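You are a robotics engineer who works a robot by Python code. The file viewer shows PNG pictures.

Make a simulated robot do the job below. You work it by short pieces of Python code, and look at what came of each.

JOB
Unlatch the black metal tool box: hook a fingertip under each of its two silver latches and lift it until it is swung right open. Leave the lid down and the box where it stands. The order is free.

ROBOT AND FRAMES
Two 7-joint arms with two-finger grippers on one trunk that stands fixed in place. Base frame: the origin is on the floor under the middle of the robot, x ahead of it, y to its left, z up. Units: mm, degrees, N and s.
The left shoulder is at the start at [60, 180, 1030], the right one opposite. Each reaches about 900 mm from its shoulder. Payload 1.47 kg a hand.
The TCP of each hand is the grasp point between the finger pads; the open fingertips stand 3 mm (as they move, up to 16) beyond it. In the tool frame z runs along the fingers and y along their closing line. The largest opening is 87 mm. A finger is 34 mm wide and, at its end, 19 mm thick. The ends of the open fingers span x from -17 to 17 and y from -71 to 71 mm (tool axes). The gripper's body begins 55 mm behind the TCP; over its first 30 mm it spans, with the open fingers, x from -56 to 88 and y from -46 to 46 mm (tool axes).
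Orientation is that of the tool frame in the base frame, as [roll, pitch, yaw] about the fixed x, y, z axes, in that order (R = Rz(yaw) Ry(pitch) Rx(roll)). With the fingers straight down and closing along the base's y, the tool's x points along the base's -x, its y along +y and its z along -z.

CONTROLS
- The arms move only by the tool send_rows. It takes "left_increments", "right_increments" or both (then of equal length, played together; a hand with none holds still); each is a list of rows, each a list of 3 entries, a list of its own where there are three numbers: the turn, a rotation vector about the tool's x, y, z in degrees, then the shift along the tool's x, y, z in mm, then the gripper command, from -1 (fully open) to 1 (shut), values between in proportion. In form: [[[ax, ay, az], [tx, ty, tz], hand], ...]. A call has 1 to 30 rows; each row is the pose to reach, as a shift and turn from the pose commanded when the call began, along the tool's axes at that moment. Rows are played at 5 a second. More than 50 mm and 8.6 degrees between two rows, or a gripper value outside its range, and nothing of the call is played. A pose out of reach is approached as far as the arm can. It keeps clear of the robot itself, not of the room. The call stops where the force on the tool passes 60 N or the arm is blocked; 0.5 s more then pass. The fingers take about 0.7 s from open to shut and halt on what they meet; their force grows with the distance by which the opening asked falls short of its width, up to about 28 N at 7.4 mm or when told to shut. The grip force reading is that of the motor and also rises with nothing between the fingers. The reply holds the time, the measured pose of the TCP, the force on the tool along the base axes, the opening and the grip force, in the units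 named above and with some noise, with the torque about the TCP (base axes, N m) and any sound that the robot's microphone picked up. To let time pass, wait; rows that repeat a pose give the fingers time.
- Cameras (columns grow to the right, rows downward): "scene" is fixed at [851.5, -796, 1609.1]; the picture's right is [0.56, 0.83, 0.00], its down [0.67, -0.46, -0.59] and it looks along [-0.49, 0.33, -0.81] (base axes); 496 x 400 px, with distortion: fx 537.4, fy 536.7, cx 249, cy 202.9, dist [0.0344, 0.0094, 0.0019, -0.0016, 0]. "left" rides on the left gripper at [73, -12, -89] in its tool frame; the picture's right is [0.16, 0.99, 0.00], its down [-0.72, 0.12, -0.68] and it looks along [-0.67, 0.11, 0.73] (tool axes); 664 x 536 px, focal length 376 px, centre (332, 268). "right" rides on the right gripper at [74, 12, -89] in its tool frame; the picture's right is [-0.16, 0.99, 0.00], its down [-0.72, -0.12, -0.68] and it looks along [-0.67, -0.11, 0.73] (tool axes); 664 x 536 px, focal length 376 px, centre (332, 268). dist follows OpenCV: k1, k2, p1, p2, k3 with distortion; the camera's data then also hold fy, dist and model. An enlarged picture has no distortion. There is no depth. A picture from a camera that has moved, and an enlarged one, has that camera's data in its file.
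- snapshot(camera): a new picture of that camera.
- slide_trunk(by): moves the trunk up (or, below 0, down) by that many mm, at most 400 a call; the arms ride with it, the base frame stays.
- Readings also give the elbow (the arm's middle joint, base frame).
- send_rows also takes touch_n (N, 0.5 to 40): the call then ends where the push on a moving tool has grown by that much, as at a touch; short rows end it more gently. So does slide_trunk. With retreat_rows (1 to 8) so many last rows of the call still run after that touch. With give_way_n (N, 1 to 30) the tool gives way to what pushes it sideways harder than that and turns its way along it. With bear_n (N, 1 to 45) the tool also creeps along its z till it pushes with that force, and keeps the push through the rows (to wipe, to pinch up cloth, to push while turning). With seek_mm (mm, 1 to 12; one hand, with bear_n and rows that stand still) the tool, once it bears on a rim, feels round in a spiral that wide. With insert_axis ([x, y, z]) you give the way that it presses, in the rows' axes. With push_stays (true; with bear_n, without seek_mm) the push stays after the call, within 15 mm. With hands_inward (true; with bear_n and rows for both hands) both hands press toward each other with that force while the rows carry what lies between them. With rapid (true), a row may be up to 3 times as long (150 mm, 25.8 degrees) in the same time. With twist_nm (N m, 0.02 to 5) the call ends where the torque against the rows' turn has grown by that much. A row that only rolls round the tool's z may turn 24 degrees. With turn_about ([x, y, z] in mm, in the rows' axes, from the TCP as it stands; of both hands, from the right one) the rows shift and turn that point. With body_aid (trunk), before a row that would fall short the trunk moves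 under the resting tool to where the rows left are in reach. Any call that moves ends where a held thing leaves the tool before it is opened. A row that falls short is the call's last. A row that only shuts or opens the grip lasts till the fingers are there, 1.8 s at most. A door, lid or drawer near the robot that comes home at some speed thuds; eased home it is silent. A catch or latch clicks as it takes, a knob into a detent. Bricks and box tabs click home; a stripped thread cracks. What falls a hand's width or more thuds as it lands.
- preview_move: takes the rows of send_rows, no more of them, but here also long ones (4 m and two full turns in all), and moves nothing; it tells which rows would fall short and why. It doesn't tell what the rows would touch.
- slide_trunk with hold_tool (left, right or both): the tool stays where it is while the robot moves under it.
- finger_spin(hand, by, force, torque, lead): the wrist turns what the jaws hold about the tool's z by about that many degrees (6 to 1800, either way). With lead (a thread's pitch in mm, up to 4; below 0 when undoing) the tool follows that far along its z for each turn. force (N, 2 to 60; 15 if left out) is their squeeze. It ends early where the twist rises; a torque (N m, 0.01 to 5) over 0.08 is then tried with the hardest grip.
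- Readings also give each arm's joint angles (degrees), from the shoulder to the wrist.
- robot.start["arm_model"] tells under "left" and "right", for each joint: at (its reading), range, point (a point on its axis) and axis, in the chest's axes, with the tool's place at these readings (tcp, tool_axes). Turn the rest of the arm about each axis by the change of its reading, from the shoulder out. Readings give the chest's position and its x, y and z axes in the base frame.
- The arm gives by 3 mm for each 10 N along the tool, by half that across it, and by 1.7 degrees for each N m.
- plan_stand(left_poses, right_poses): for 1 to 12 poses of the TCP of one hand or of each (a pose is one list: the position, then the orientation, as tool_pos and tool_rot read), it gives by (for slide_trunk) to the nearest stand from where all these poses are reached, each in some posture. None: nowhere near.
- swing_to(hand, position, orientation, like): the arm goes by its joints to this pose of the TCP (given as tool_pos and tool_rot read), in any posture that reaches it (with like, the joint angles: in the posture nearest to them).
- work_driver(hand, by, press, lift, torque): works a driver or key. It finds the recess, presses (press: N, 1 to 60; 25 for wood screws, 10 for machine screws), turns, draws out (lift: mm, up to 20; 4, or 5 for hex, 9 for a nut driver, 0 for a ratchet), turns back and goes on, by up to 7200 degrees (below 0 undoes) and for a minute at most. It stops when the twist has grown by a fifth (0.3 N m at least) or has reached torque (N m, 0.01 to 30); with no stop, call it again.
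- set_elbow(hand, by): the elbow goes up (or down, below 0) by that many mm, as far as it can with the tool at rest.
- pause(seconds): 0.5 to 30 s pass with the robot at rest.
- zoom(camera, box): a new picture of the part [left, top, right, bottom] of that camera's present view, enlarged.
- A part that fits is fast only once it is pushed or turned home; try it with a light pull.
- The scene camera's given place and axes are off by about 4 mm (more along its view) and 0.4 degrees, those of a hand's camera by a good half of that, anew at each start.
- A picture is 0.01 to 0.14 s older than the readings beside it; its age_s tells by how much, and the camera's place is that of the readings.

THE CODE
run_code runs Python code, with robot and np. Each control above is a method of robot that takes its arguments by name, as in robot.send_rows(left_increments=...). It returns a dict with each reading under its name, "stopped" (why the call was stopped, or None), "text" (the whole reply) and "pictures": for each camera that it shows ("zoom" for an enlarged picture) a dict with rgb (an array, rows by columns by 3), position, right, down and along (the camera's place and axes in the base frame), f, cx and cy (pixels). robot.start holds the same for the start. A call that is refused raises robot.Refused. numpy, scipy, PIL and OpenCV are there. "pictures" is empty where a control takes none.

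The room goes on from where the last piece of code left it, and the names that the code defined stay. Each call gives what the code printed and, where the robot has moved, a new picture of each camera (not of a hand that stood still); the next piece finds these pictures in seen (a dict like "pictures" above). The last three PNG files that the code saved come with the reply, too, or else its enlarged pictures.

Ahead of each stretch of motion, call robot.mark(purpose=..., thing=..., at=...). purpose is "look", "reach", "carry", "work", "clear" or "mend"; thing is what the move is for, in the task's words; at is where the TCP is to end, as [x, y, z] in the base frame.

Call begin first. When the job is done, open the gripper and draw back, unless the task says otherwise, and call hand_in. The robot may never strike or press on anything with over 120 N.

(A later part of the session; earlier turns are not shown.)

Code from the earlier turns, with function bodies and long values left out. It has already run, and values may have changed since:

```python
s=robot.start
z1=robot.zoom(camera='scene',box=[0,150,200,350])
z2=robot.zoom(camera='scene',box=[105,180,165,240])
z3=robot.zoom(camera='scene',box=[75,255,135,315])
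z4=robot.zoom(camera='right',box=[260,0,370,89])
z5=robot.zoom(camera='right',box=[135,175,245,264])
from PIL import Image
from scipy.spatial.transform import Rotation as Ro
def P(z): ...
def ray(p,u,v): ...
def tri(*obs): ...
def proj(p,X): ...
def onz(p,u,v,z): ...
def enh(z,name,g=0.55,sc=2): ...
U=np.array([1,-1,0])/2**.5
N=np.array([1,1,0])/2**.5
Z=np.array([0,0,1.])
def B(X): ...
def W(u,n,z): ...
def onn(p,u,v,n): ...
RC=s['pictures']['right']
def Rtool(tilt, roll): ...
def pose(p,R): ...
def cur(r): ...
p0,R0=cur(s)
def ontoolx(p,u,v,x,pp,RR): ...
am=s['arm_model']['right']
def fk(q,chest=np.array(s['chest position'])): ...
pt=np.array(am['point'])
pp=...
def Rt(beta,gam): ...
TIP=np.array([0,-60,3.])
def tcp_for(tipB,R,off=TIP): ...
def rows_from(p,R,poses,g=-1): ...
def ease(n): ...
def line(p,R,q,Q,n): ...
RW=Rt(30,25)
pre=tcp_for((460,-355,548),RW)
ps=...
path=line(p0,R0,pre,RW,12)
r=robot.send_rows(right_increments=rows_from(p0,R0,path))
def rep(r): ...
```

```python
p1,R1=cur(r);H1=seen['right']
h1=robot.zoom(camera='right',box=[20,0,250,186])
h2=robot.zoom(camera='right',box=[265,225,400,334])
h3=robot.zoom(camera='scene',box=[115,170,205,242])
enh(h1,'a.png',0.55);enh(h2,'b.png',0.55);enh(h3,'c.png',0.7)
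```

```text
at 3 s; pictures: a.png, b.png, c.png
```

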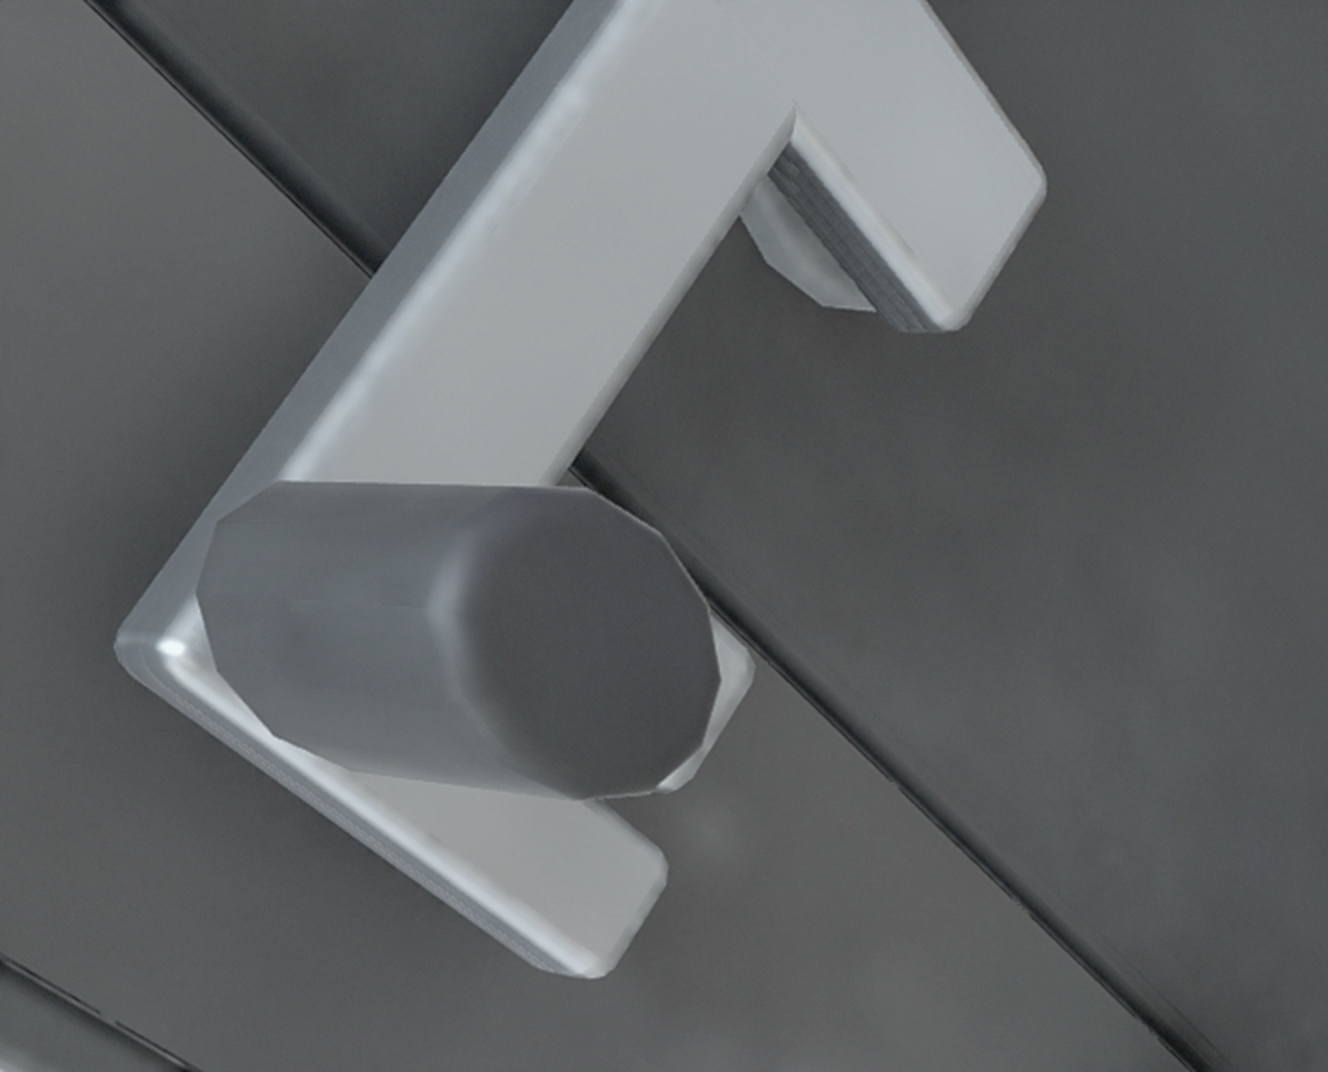

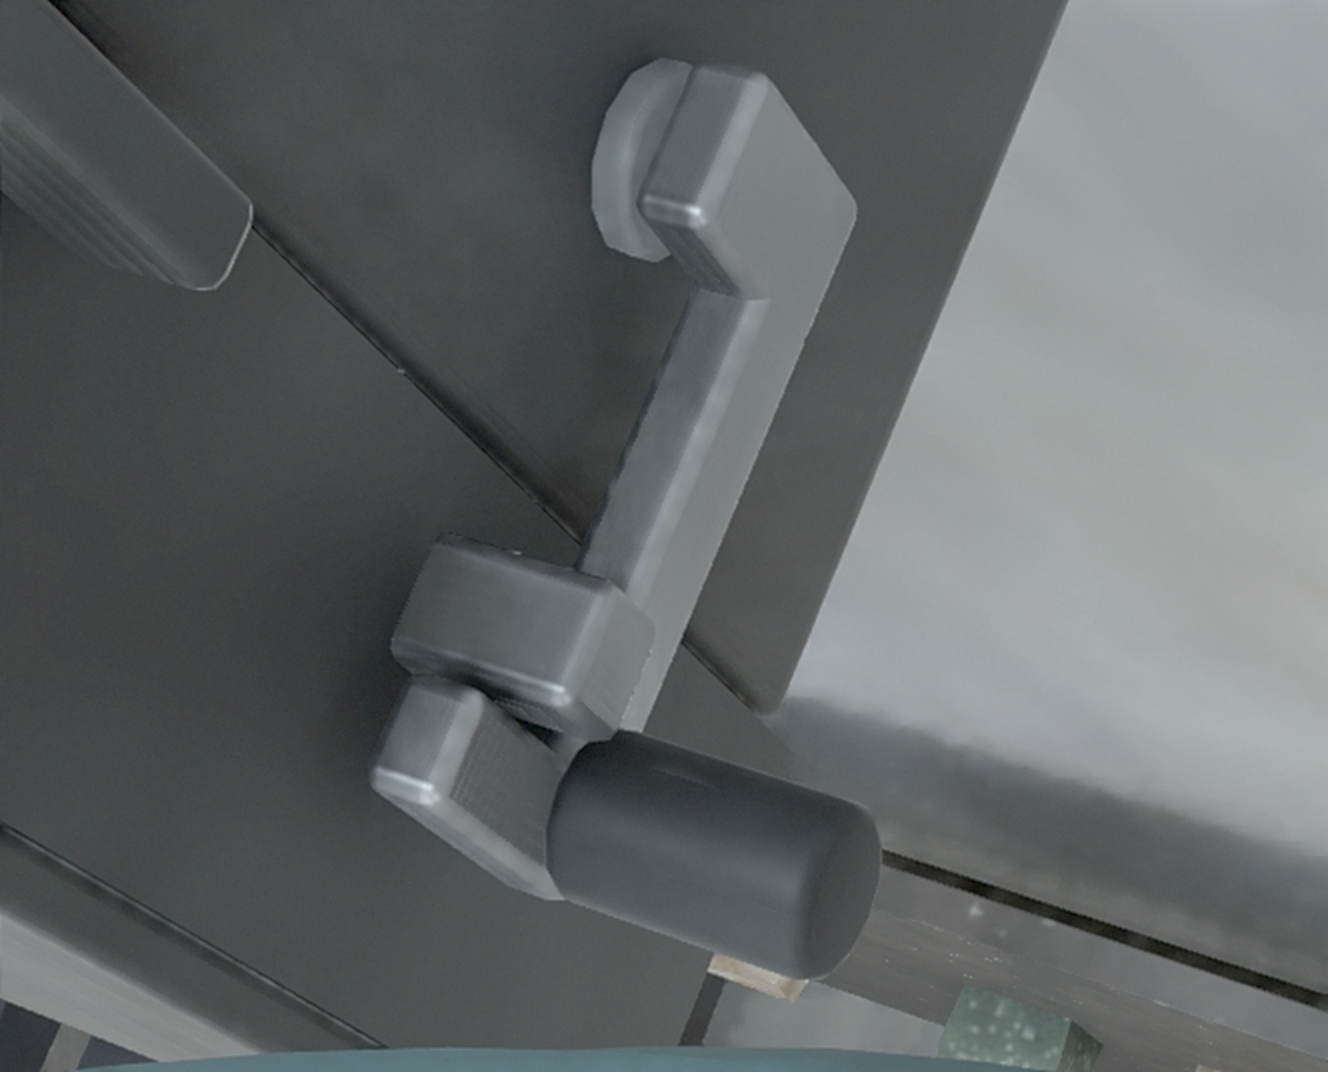

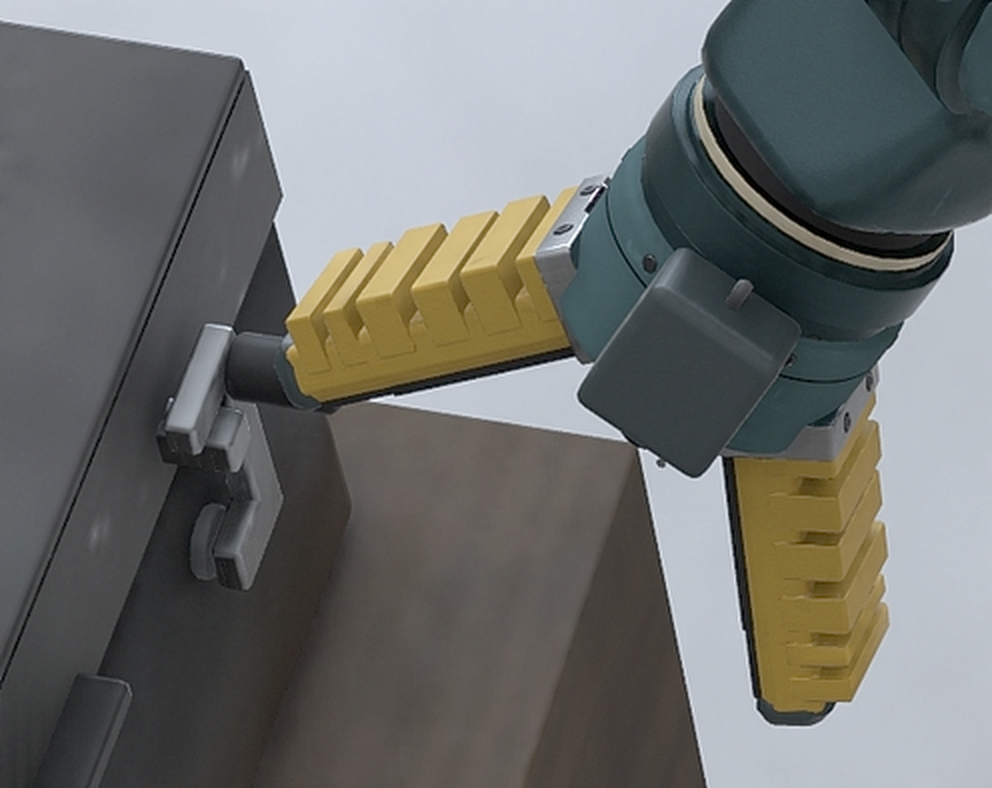

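```python
def T(*o):
    X,e=tri(*o);return B(X),e
print('A knob end',T((h1,590/2,643/2),(z4,522,170)),T((h1,590/2,643/2),(z2,317,162)))
print('A tip top front',T((h1,600/2,972/2),(z4,180,232)),T((h1,600/2,972/2),(z2,230,194)))
print('B knob end',T((h2,848/2,895/2),(z5,405,470)),T((h2,848/2,895/2),(z3,315,199)))
print('B tip top front',T((h2,436/2,798/2),(z5,578/2,645/2)),T((h2,436/2,798/2),(z3,261,114)))
print('B low tip top front',T((h2,703/2,217/2),(z5,757/2,268/2)))
print('B low tip bot front',T((h2,762/2,73/2),(z5,803/2,175/2)))
print('B block top front',T((h2,565/2,697/2),(z5,660/2,618/2)))
for n in (-391,-393):
  print(n)
  for nm,(a,b) in dict(knobbase=(335,628),corner=(165,648),tiptop=(600,975),tipbot=(668,865),inner=(795,103),lowtop=(955,328),lowbot=(1047,185)).items(): print(' A',nm,onn(h1,a/2,b/2,n))
  for nm,(a,b) in dict(tiptop=(436,798),tipbot=(482,695),inner=(765,298),lowtop=(703,217),lowbot=(762,73),lowcorner=(857,208)).items(): print(' B',nm,onn(h2,a/2,b/2,n))
# finger
X,e=tri((H1,40,262),(h3,343/2,250/2));print('rib corner tool',R1.inv().apply(X-p1),B(X),e)
for a,b in ((40,262),(68,245),(85,230),(108,221),(127,225),(160,272),(205,345)):
    print((a,b),ontoolx(H1,a,b,17,p1,R1),ontoolx(H1,a,b,12,p1,R1))
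for a,b in ((287,322),(275,365),(290,398),(320,410),(575,355),(850,702),(765,722),(757,700)):
    print((a,b),ontoolx(h3,a/2,b/2,-17,p1,R1))
print('stand corner',T((H1,447,220),(z5,512,351)))
```

```text
A knob end (array([ 434. , -368. ,  508.2]), [0.2, 0.2]) (array([ 431.2, -364.1,  510.5]), [0.9, 0.9])
A tip top front (array([ 458.3, -394.1,  515.5]), [0.1, 0.1]) (array([ 455.5, -390.1,  516.8]), [0.4, 0.4])
B knob end (array([ 663.6, -367.4,  508.1]), [0.1, 0.1]) (array([ 659.2, -365.5,  508.7]), [0.2, 0.2])
B tip top front (array([ 639.1, -393.8,  515.6]), [0.3, 0.3]) (array([ 634.7, -391.8,  516.1]), [0.1, 0.1])
B low tip top front (array([ 642.3, -394. ,  460.2]), [0.5, 0.5])
B low tip bot front (array([ 641.7, -394. ,  446.2]), [0.6, 0.6])
B block top front (array([ 644. , -389.2,  503.4]), [0.3, 0.3])
-391
 A knobbase [ 433.1 -391.   509.2]
 A corner [ 427.2 -391.   516.2]
 A tiptop [ 456.5 -391.   516.5]
 A tipbot [ 456.4 -391.   507.5]
 A inner [ 437.4 -391.   461.6]
 A lowtop [ 453.5 -391.   462.7]
 A lowbot [ 453.6 -391.   448.7]
 B tiptop [ 633.5 -391.   516.3]
 B tipbot [ 633.7 -391.   507.1]
 B inner [ 652.  -391.   462.3]
 B lowtop [ 635.8 -391.   462.2]
 B lowbot [ 635.3 -391.   448.5]
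 B lowcorner [ 661.7 -391.   448.5]
-393
 A knobbase [ 433.9 -393.   508.6]
 A corner [ 427.9 -393.   515.7]
 A tiptop [ 457.6 -393.   515.9]
 A tipbot [ 457.5 -393.   506.8]
 A inner [ 438.3 -393.   460.3]
 A lowtop [ 454.6 -393.   461.4]
 A lowbot [ 454.6 -393.   447.2]
 B tiptop [ 637.  -393.   515.7]
 B tipbot [ 637.3 -393.   506.5]
 B inner [ 655.8 -393.   461. ]
 B lowtop [ 639.5 -393.   460.9]
 B lowbot [ 638.9 -393.   447. ]
 B lowcorner [ 665.7 -393.   447. ]
rib corner tool [ 22.1 -71.5 -19.3] [ 430.  -355.6  559.5] [1.3, 1.3]
(40, 262) [ 17.  -78.  -12.2] [ 12.  -86.1  -5.3]
(68, 245) [ 17.  -73.2  -5.8] [ 12.  -80.8   1.7]
(85, 230) [ 17.  -71.4   1. ] [ 12.  -78.9   9.1]
(108, 221) [ 17.  -65.4   4.3] [ 12.  -72.4  12.7]
(127, 225) [ 17.  -57.5   0.6] [ 12.  -63.8   8.6]
(160, 272) [ 17.  -38.8 -22.8] [ 12.  -43.4 -16.8]
(205, 345) [ 17.  -21.  -46.3] [ 12.  -24.  -42.5]
(287, 322) [-17.  -73.  -23.2]
(275, 365) [-17.  -69.9 -11.9]
(290, 398) [-17.  -63.2  -6.8]
(320, 410) [-17.  -56.4  -8.6]
(575, 355) [-17.  -18.2 -58.2]
(850, 702) [-17.   75.6 -22.7]
(765, 722) [-17.   63.3  -5.4]
(757, 700) [-17.   58.9  -9.1]
stand corner (array([ 758.1, -342. ,  356.5]), [1.2, 1.2])
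at 3 s; pictures: none, as the robot has not moved
```

```python
PIV={'A':np.array([449,453.]),'B':np.array([648.5,453.])};SG={'A':-1,'B':1}
g=np.radians(25);FX=np.array([np.cos(g),np.sin(g)]);FU=np.array([-np.sin(g),np.cos(g)])
def knob(L,th):
    a=np.radians(th+15.2);return PIV[L]+57.3*np.array([SG[L]*np.sin(a),np.cos(a)])
REL={'A':([0,25,55,75,90,130],[24.5,24.5,21.5,16,12,10],[-3,-7,-14,-16.8,-17,-17]),
     'B':([0,15,30,50,80,130],[24.3,23,19,13,9,6],[-8.5,-12,-15.8,-17,-17,-17])}
def tip_at(L,th,n,gap=0):
    t,a,b=REL[L];a=np.interp(th,t,a)+gap;b=np.interp(th,t,b)
    c=knob(L,th)-SG[L]*a*FX-b*FU-9*FU
    return np.array([c[0],n,c[1]])
for L in 'AB': print(L,np.array([tip_at(L,th,-380) for th in range(0,121,15)]))
def tipnow(r):
    p,R=cur(r);return B(p+R.apply(TIP))
def go(tips,**k):
    global r
    p,R=cur(r)
    rows=[[[0,0,0],list(map(float,RW.inv().apply(tcp_for(t,RW)-p))),-1] for t in tips]
    r=robot.send_rows(right_increments=rows,**k);rep(r)
    print([l for l in r['text'].split('\n') if not l.startswith(('left_','chest a'))])
def bez(ps,n):
    out=[]
    for t in ease(n):
        q=[np.array(a,float) for a in ps]
        while len(q)>1: q=[a*(1-t)+b*t for a,b in zip(q,q[1:])]
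        out.append(q[0])
    return out
t0=tipnow(r);t1=tip_at('A',0,-380,gap=6)
robot.mark(purpose='reach',thing='near silver latch of the tool box',at=list(map(float,tcp_for(t1,RW))))
go(bez([t0,t1],6))
enh(robot.zoom(camera='scene',box=[110,175,180,231]),'c.png',0.7)
```

```text
A [[ 458.7 -380.   513.2]
 [ 443.9 -380.   509.6]
 [ 430.4 -380.   502.8]
 [ 418.5 -380.   493.4]
 [ 409.4 -380.   481.3]
 [ 402.9 -380.   466.6]
 [ 401.2 -380.   450.3]
 [ 406.3 -380.   436.2]
 [ 414.8 -380.   424. ]]
B [[ 641.7 -380.   497.6]
 [ 655.2 -380.   495.5]
 [ 669.1 -380.   491.5]
 [ 681.8 -380.   482.3]
 [ 689.9 -380.   470. ]
 [ 693.7 -380.   456. ]
 [ 692.8 -380.   441.7]
 [ 687.8 -380.   428.3]
 [ 679.5 -380.   416.8]]
tip [ 464.  -380.   515.3] F [-0.4 -0.6 -0.5] rot err [0.2 0.2 0.1] None
['t: 4.6', 'right_tool_pos: [105.3, -567.0, 490.4]', 'right_tool_rot: [-150.0, 24.7, 135.1]', 'right_wrist_force: [-0.7, -0.2, -0.5]', 'right_torque: [0.0, 0.02, 0.01]', 'right_grip_width: 86.9', 'right_finger_force: 0.1', 'right_joint angles: [73.2, 74.5, -7.8, 107.0, 16.3, -56.9, -34.8]', 'right_elbow: [158.0, -527.8, 970.1]', "right joints allow a turn about the tool's z of: [280.0, -230.0]", 'trunk travel left (down, up): [-30.0, 200.0]', 'chest position: [29.2, 0.1, 1030.6]']
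at 5 s; pictures: scene, right, c.png
```

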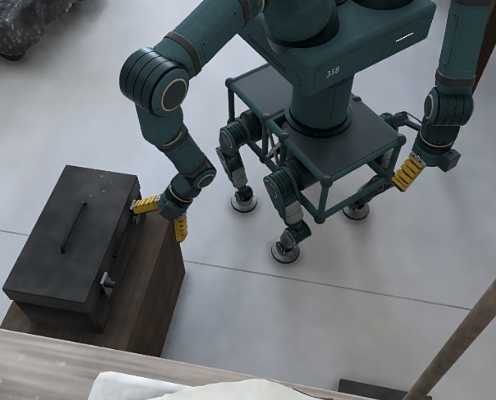

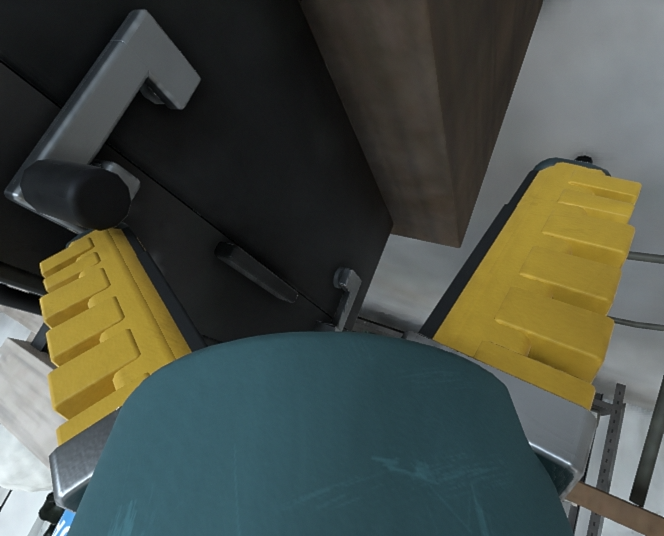

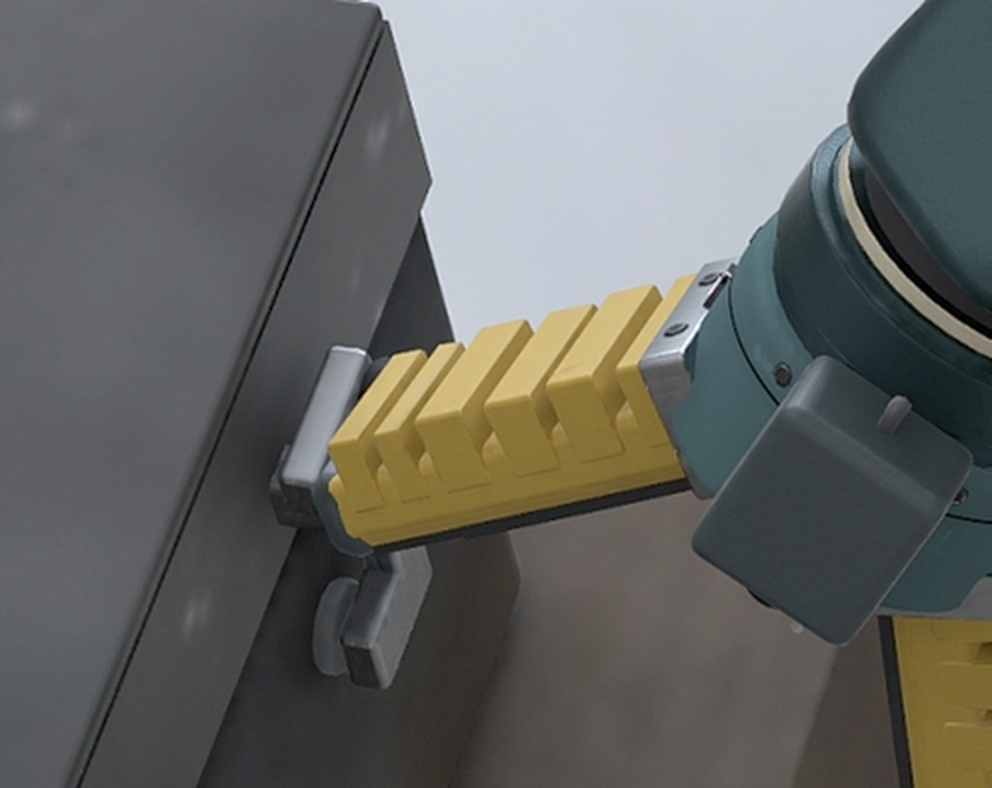

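```python
H2=seen['right']
tips=[tip_at('A',0,-380,gap=3)]+[tip_at('A',th,-380) for th in [0,3,6,10]+list(range(15,71,5))]
robot.mark(purpose='work',thing='near silver latch of the tool box',at=list(map(float,tcp_for(tips[-1],RW))))
go(tips,touch_n=8)
enh(robot.zoom(camera='scene',box=[110,175,180,231]),'c.png',0.7)
```

```text
tip [ 405.9 -378.7  472.8] F [ 0.6  0.1 -0.8] rot err [0.  0.3 0. ] None
['t: 8.5', 'right_tool_pos: [65.1, -525.2, 447.8]', 'right_tool_rot: [-149.8, 24.8, 135.1]', 'right_wrist_force: [0.5, -0.3, -0.8]', 'right_torque: [-0.02, -0.03, 0.0]', 'right_grip_width: 86.9', 'right_finger_force: 0.0', 'right_joint angles: [77.4, 83.0, -8.7, 104.6, 11.7, -63.2, -31.9]', 'right_elbow: [134.2, -520.6, 914.3]', "right joints allow a turn about the tool's z of: [270.0, -220.0]", 'trunk travel left (down, up): [-30.0, 200.0]', 'chest position: [29.2, 0.1, 1030.0]']
at 9 s; pictures: scene, right, c.png
```

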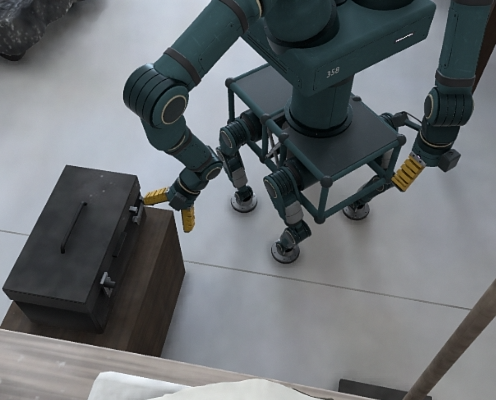

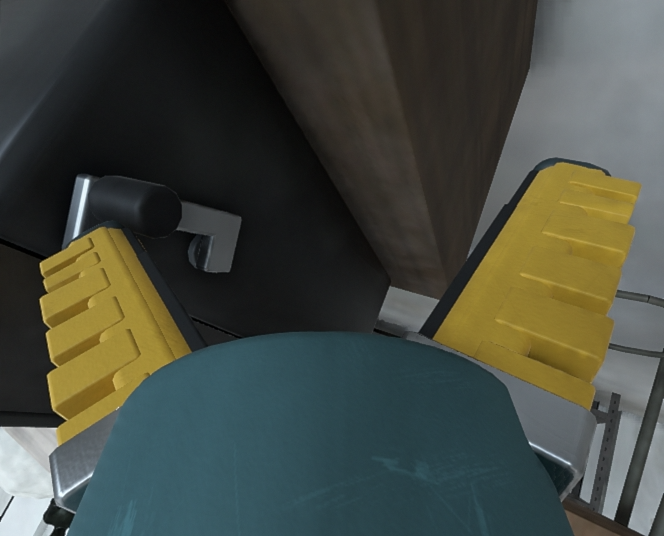

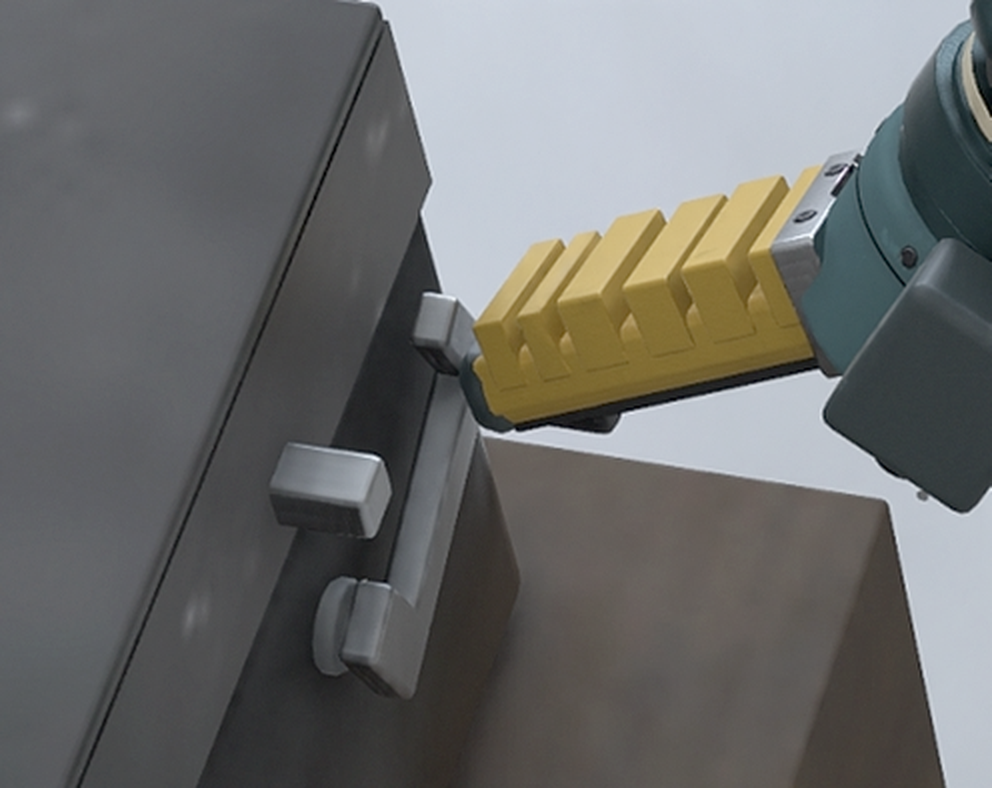

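```python
def ang(L,p,u,v,n=-368):
    k=onn(p,u,v,n);d=np.array([k[0],k[2]])-PIV[L];return k,round(np.degrees(np.arctan2(SG[L]*d[0],d[1]))-15.2,1),round(np.linalg.norm(d),1)
print(ang('A',seen['right'],158,211))
tips=[tip_at('A',th,-380) for th in np.arange(72.5,130.1,2.5)]
robot.mark(purpose='work',thing='near silver latch of the tool box',at=list(map(float,tcp_for(tip_at('A',100,-380),RW))))
go(tips,touch_n=4)
enh(robot.zoom(camera='scene',box=[110,175,180,231]),'c.png',0.7)
```

```text
(array([ 390.6, -368. ,  459.4]), np.float64(68.6), np.float64(58.8))
tip [ 401.2 -379.8  451.4] F [-1.1 -0.4  1.1] rot err [0.2 0.3 0.1] stopped in row 10 (right hand): the force on the tool changed by as much as was asked; the commanded pose now lies on the row's line, as far along as the tool got
['t: 11.0', 'right_tool_pos: [61.0, -522.5, 426.4]', 'right_tool_rot: [-149.9, 24.6, 135.1]', 'right_wrist_force: [-1.1, 0.5, 1.1]', 'right_torque: [-0.07, 0.04, -0.03]', 'right_grip_width: 87.1', 'right_finger_force: 0.8', 'right_joint angles: [77.8, 86.3, -9.0, 100.7, 11.7, -62.5, -31.7]', 'right_elbow: [131.1, -512.7, 895.9]', "right joints allow a turn about the tool's z of: [260.0, -210.0]", 'trunk travel left (down, up): [-29.0, 201.0]', 'chest position: [29.2, 0.1, 1030.0]', "stopped in row 10 (right hand): the force on the tool changed by as much as was asked; the commanded pose now lies on the row's line, as far along as the tool got"]
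at 11 s; pictures: scene, right, c.png
```

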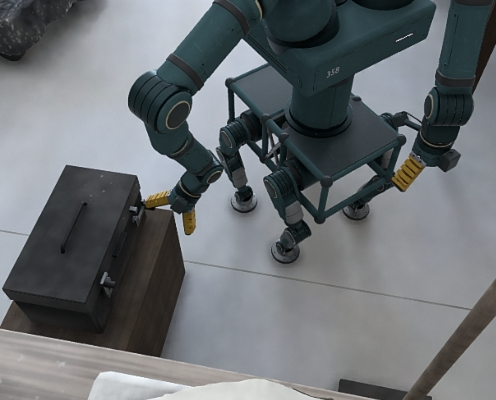

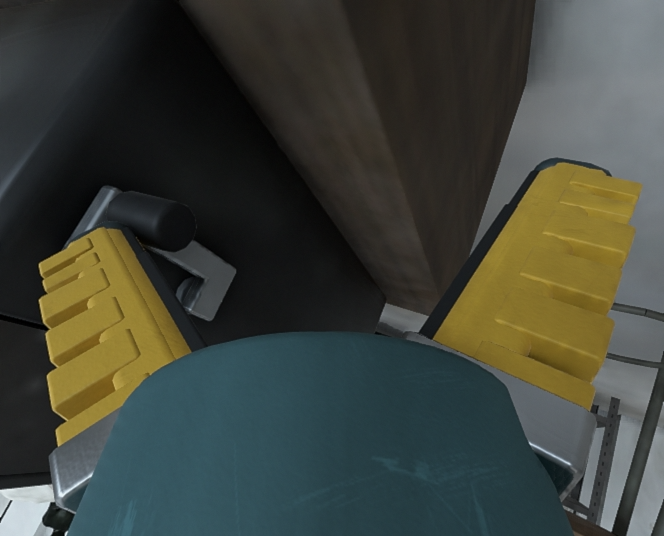

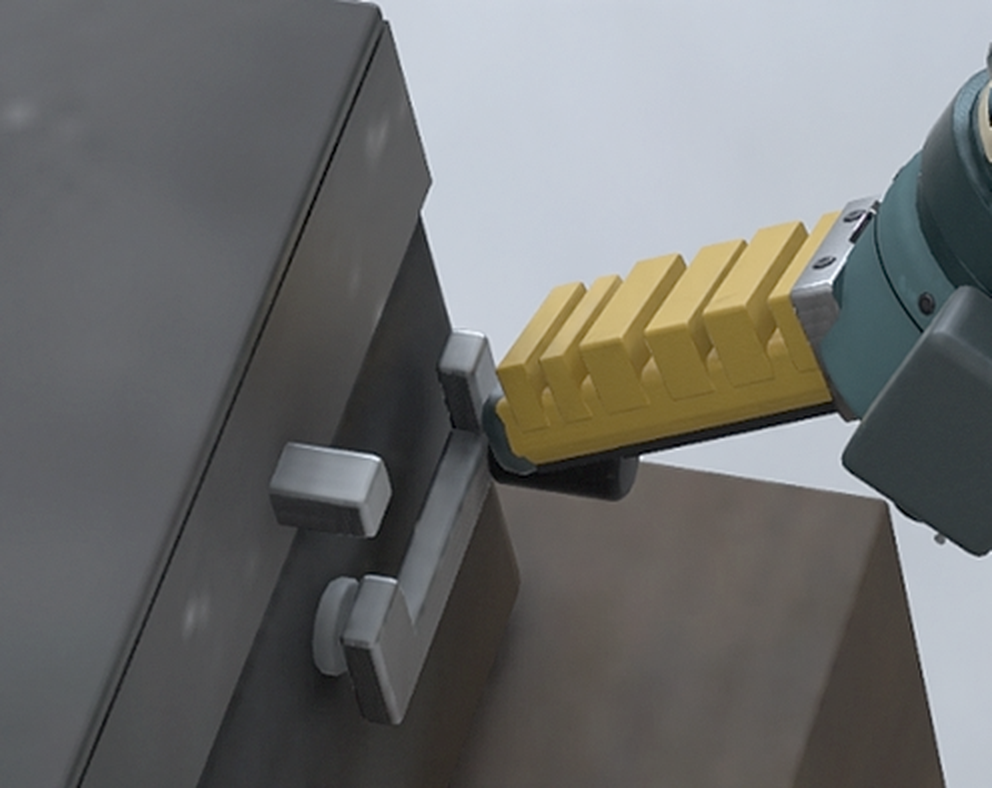

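```python
print(ang('A',seen['right'],178,227))
t0=tipnow(r);t1=tip_at('B',0,-378,gap=7)
tips=bez([t0,t0+[5,25,35],t1+[-70,25,0],t1],12)
print(np.array(tips))
robot.mark(purpose='reach',thing='far silver latch of the tool box',at=list(map(float,tcp_for(t1,RW))))
go(tips)
enh(robot.zoom(camera='scene',box=[75,250,155,314]),'c.png',0.7)
enh(robot.zoom(camera='right',box=[0,130,300,372]),'b.png',0.6,1)
enh(robot.zoom(camera='scene',box=[110,175,180,231]),'a.png',0.7,1)
```

```text
(array([ 392.8, -368. ,  440.2]), np.float64(87.7), np.float64(57.6))
[[ 401.7 -378.3  453.4]
 [ 404.8 -374.6  458.7]
 [ 413.9 -369.8  465.9]
 [ 432.  -365.1  473.5]
 [ 459.4 -361.6  480.5]
 [ 493.9 -360.1  486.1]
 [ 531.5 -361.   490.1]
 [ 567.2 -363.9  492.6]
 [ 597.  -368.2  493.9]
 [ 618.4 -372.9  494.5]
 [ 631.1 -376.6  494.6]
 [ 635.4 -378.   494.6]]
tip [ 635.6 -378.3  494.9] F [ 0.4  0.2 -0.1] rot err [0.1 0.1 0.2] None
['t: 13.7', 'right_tool_pos: [227.8, -687.1, 470.0]', 'right_tool_rot: [-150.0, 24.8, 135.2]', 'right_wrist_force: [0.4, -0.1, -0.1]', 'right_torque: [0.01, -0.03, 0.02]', 'right_grip_width: 86.5', 'right_finger_force: 0.1', 'right_joint angles: [64.1, 78.3, -8.7, 77.3, 39.8, -33.1, -53.8]', 'right_elbow: [215.6, -502.5, 954.0]', "right joints allow a turn about the tool's z of: [310.0, -270.0]", 'trunk travel left (down, up): [-29.0, 201.0]', 'chest position: [30.3, 0.2, 1030.3]']
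at 14 s; pictures: scene, right, c.png, b.png, a.png
```

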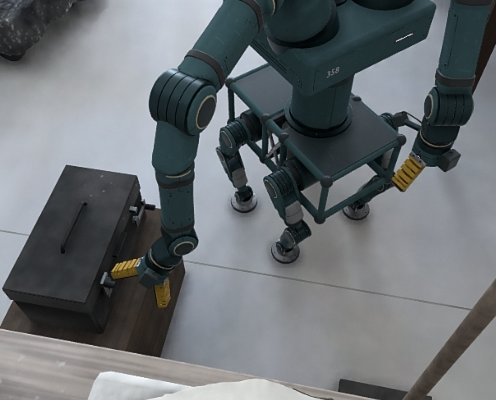

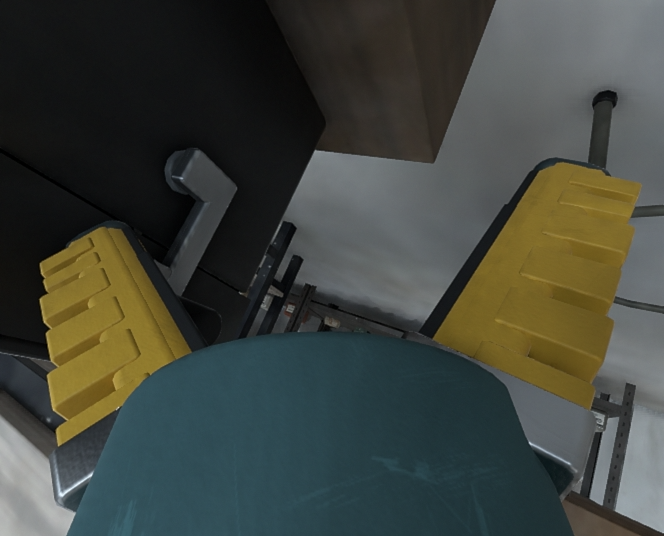

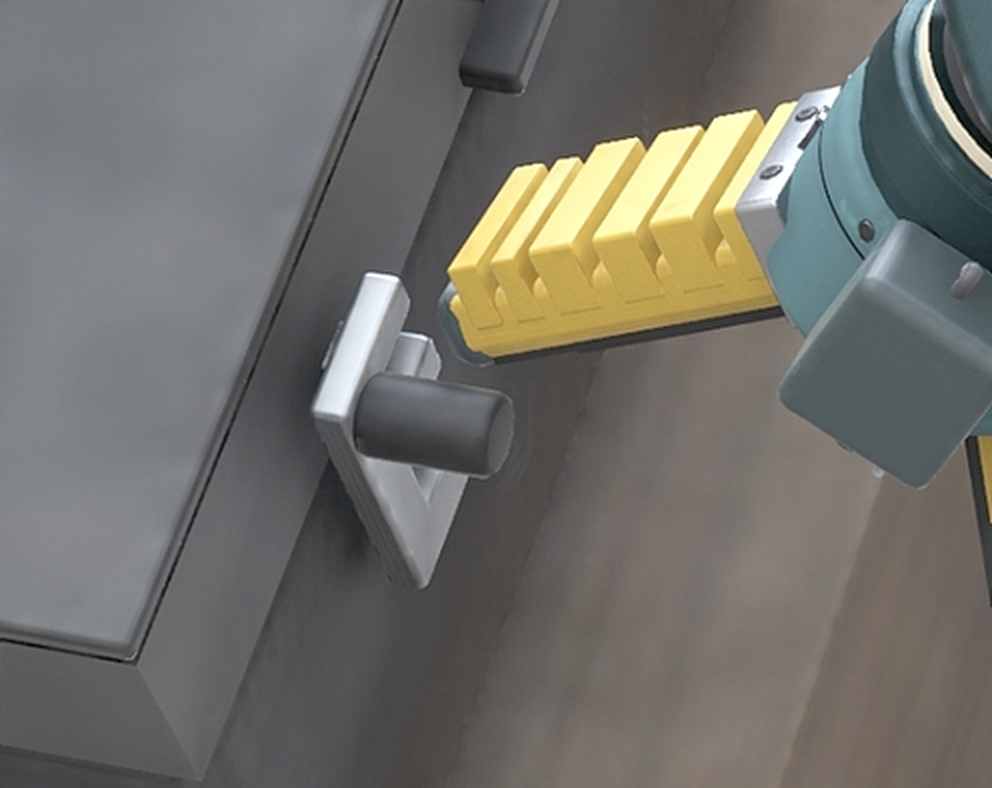

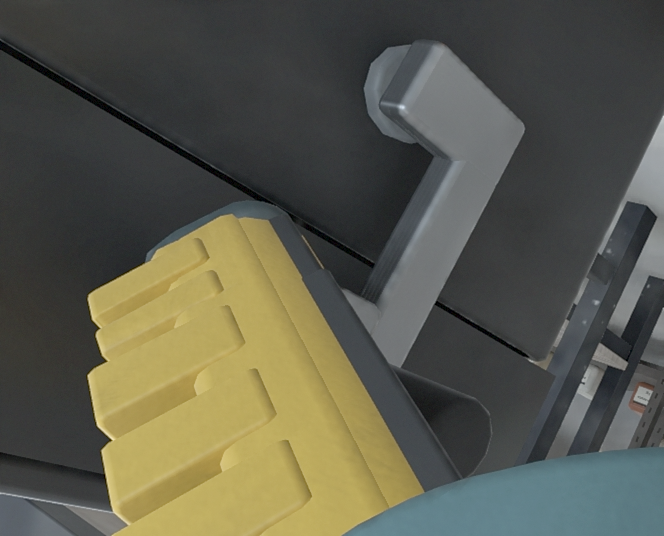

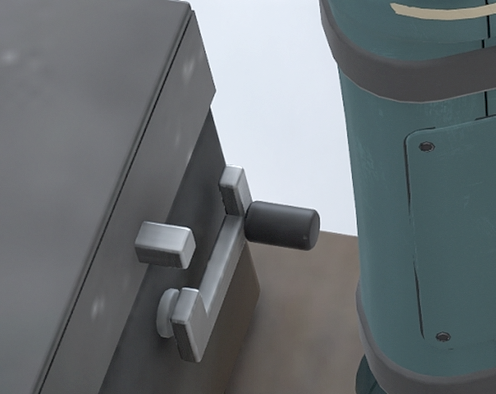

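```python
ths=[0,3,6,10]+list(range(15,81,5))+list(np.arange(82.5,102.6,2.5))
tips=[tip_at('B',0,-378.5,gap=3.5)]+[tip_at('B',th,np.interp(th,[0,35,55],[-378.5,-378.5,-381])) for th in ths]
robot.mark(purpose='work',thing='far silver latch of the tool box',at=list(map(float,tcp_for(tip_at('B',90,-381),RW))))
go(tips,touch_n=5.5)
enh(robot.zoom(camera='scene',box=[75,258,155,322]),'c.png',0.7)
```

```text
tip [ 691.2 -380.   442.3] F [-2.2  0.5  1. ] rot err [ 0.1  0.1 -0. ] stopped in row 25 (right hand): the force on the tool changed by as much as was asked; the commanded pose now lies on the row's line, as far along as the tool got
['t: 19.2', 'right_tool_pos: [266.0, -727.8, 417.4]', 'right_tool_rot: [-150.0, 24.9, 135.0]', 'right_wrist_force: [-1.2, 1.9, 1.0]', 'right_torque: [-0.06, -0.01, -0.03]', 'right_grip_width: 87.3', 'right_finger_force: 0.1', 'right_joint angles: [62.0, 92.9, -14.7, 48.0, 67.9, -21.7, -77.0]', 'right_elbow: [224.2, -466.6, 868.1]', "right joints allow a turn about the tool's z of: [310.0, -360.0]", 'trunk travel left (down, up): [-29.0, 201.0]', 'chest position: [30.3, 0.3, 1030.3]', "stopped in row 25 (right hand): the force on the tool changed by as much as was asked; the commanded pose now lies on the row's line, as far along as the tool got"]
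at 19 s; pictures: scene, right, c.png
```

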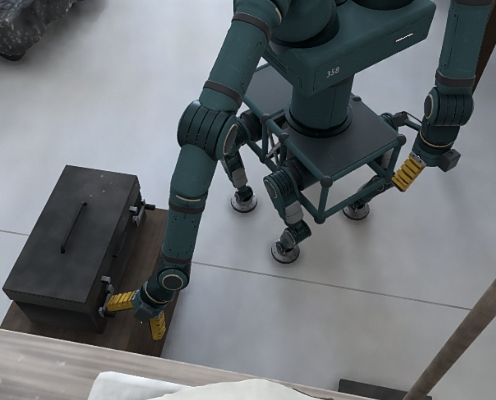

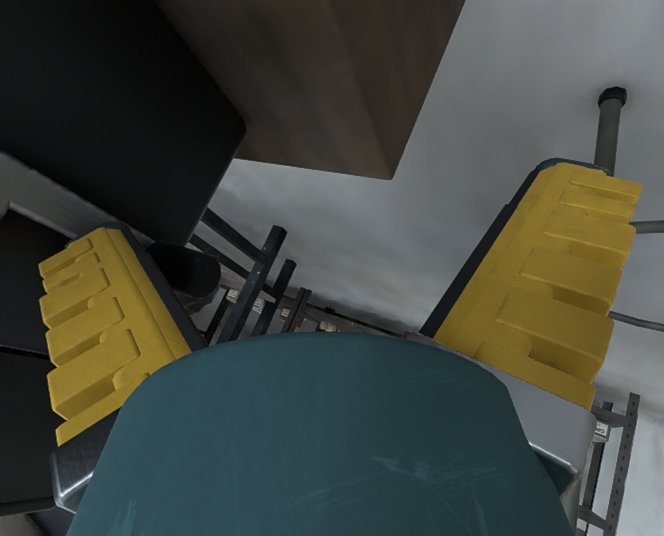

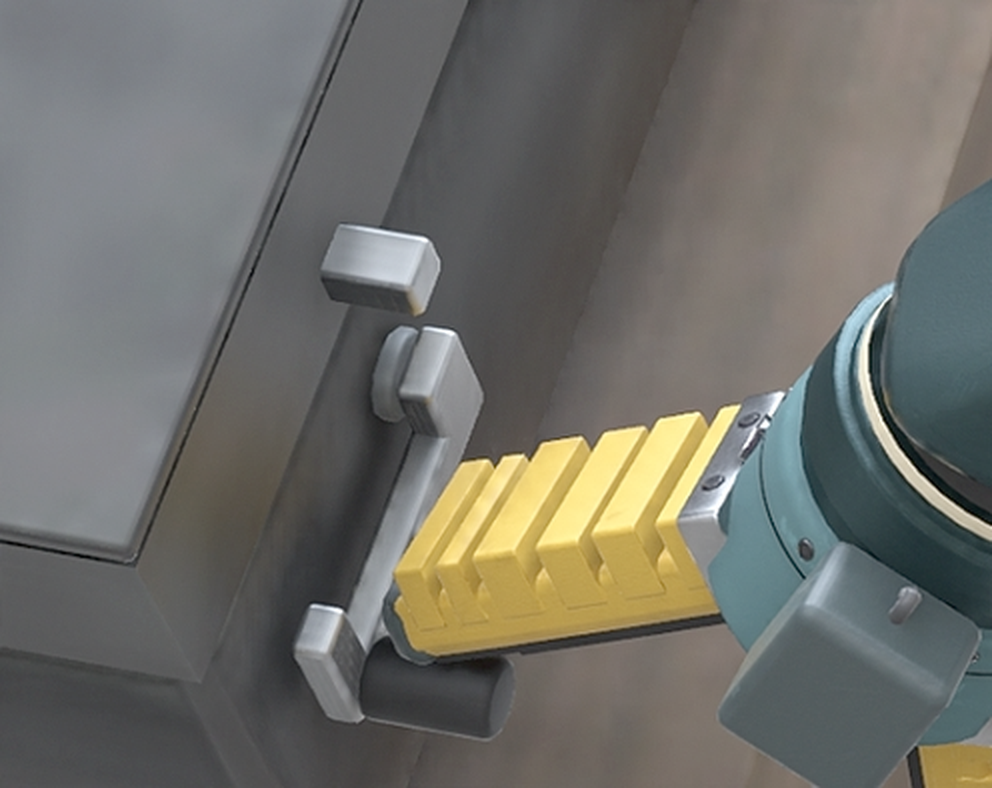

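```python
t0=tipnow(r);t1=np.array([635,-305,560.])
robot.mark(purpose='clear',thing='tool box',at=list(map(float,tcp_for(t1,RW))))
go(bez([t0,t1],8))
e1=robot.zoom(camera='scene',box=[75,258,155,322]);e2=robot.zoom(camera='scene',box=[110,175,180,231]);e3=robot.zoom(camera='scene',box=[0,150,200,350])
enh(e1,'a.png',0.7,1);enh(e2,'b.png',0.7,1)
Image.fromarray(np.hstack([P(z1)['rgb'],P(e3)['rgb']])).save('c.png')
for nm,e,px,piv,sg in (('B',e1,(502/2,698/2),(644.3,453.5),1),('A',e2,(314,230),(445,453.5),-1)):
    k=onn(e,*px,-365.5);print(nm,k,np.degrees(np.arctan2(sg*(k[0]-piv[0]),k[2]-piv[1]))-15.2)
```

```text
tip [ 635.2 -306.3  561.2] F [-0.6  0.1  0.1] rot err [0.1 0.3 0.1] None
['t: 21.3', 'right_tool_pos: [278.4, -636.0, 536.2]', 'right_tool_rot: [-149.9, 24.7, 135.1]', 'right_wrist_force: [-0.4, 0.5, 0.1]', 'right_torque: [-0.02, -0.01, -0.04]', 'right_grip_width: 87.3', 'right_finger_force: 0.1', 'right_joint angles: [54.1, 69.1, -9.8, 92.6, 45.6, -38.3, -51.3]', 'right_elbow: [261.8, -484.7, 1022.4]', "right joints allow a turn about the tool's z of: [300.0, -280.0]", 'trunk travel left (down, up): [-29.0, 201.0]', 'chest position: [30.4, -0.9, 1031.6]']
B [ 699.7 -365.5  437.4] 90.96366861303682
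A [ 386.5 -365.5  437.3] 90.27410539494147
at 21 s; pictures: scene, right, a.png, b.png, c.png
```

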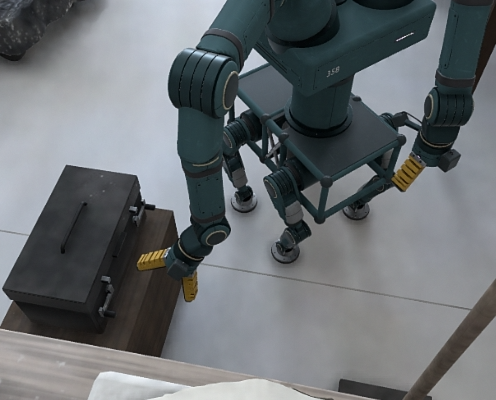

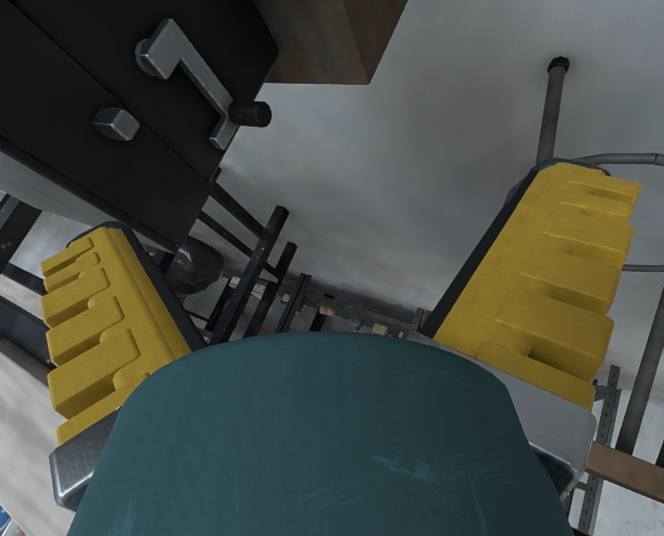

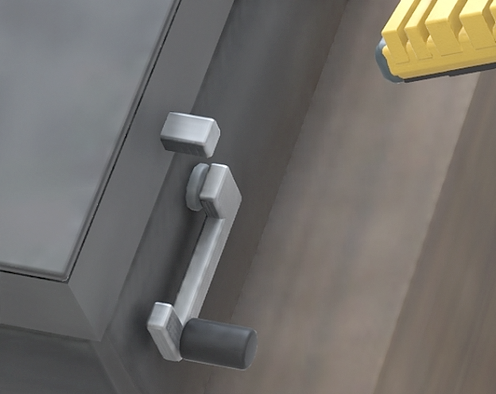

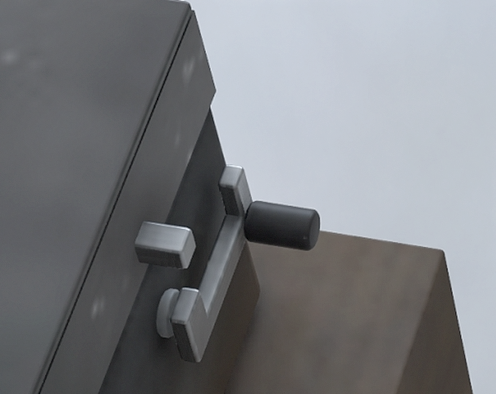

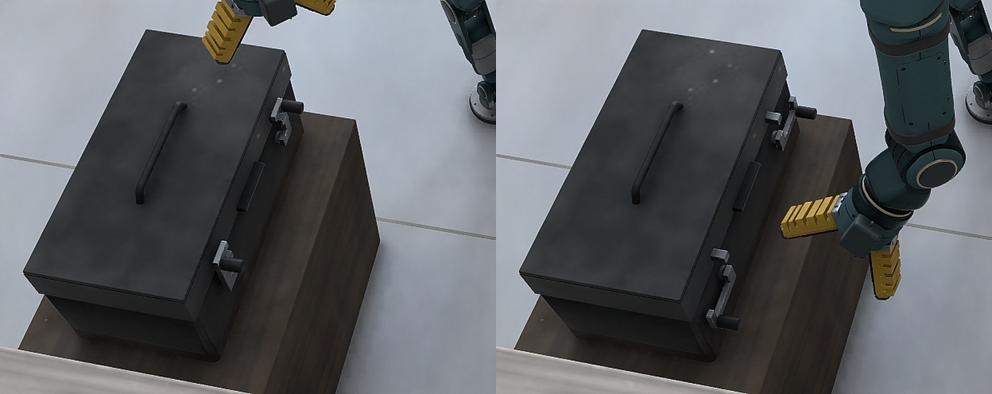

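Request:
hand_in()

```text
Handed in.
```

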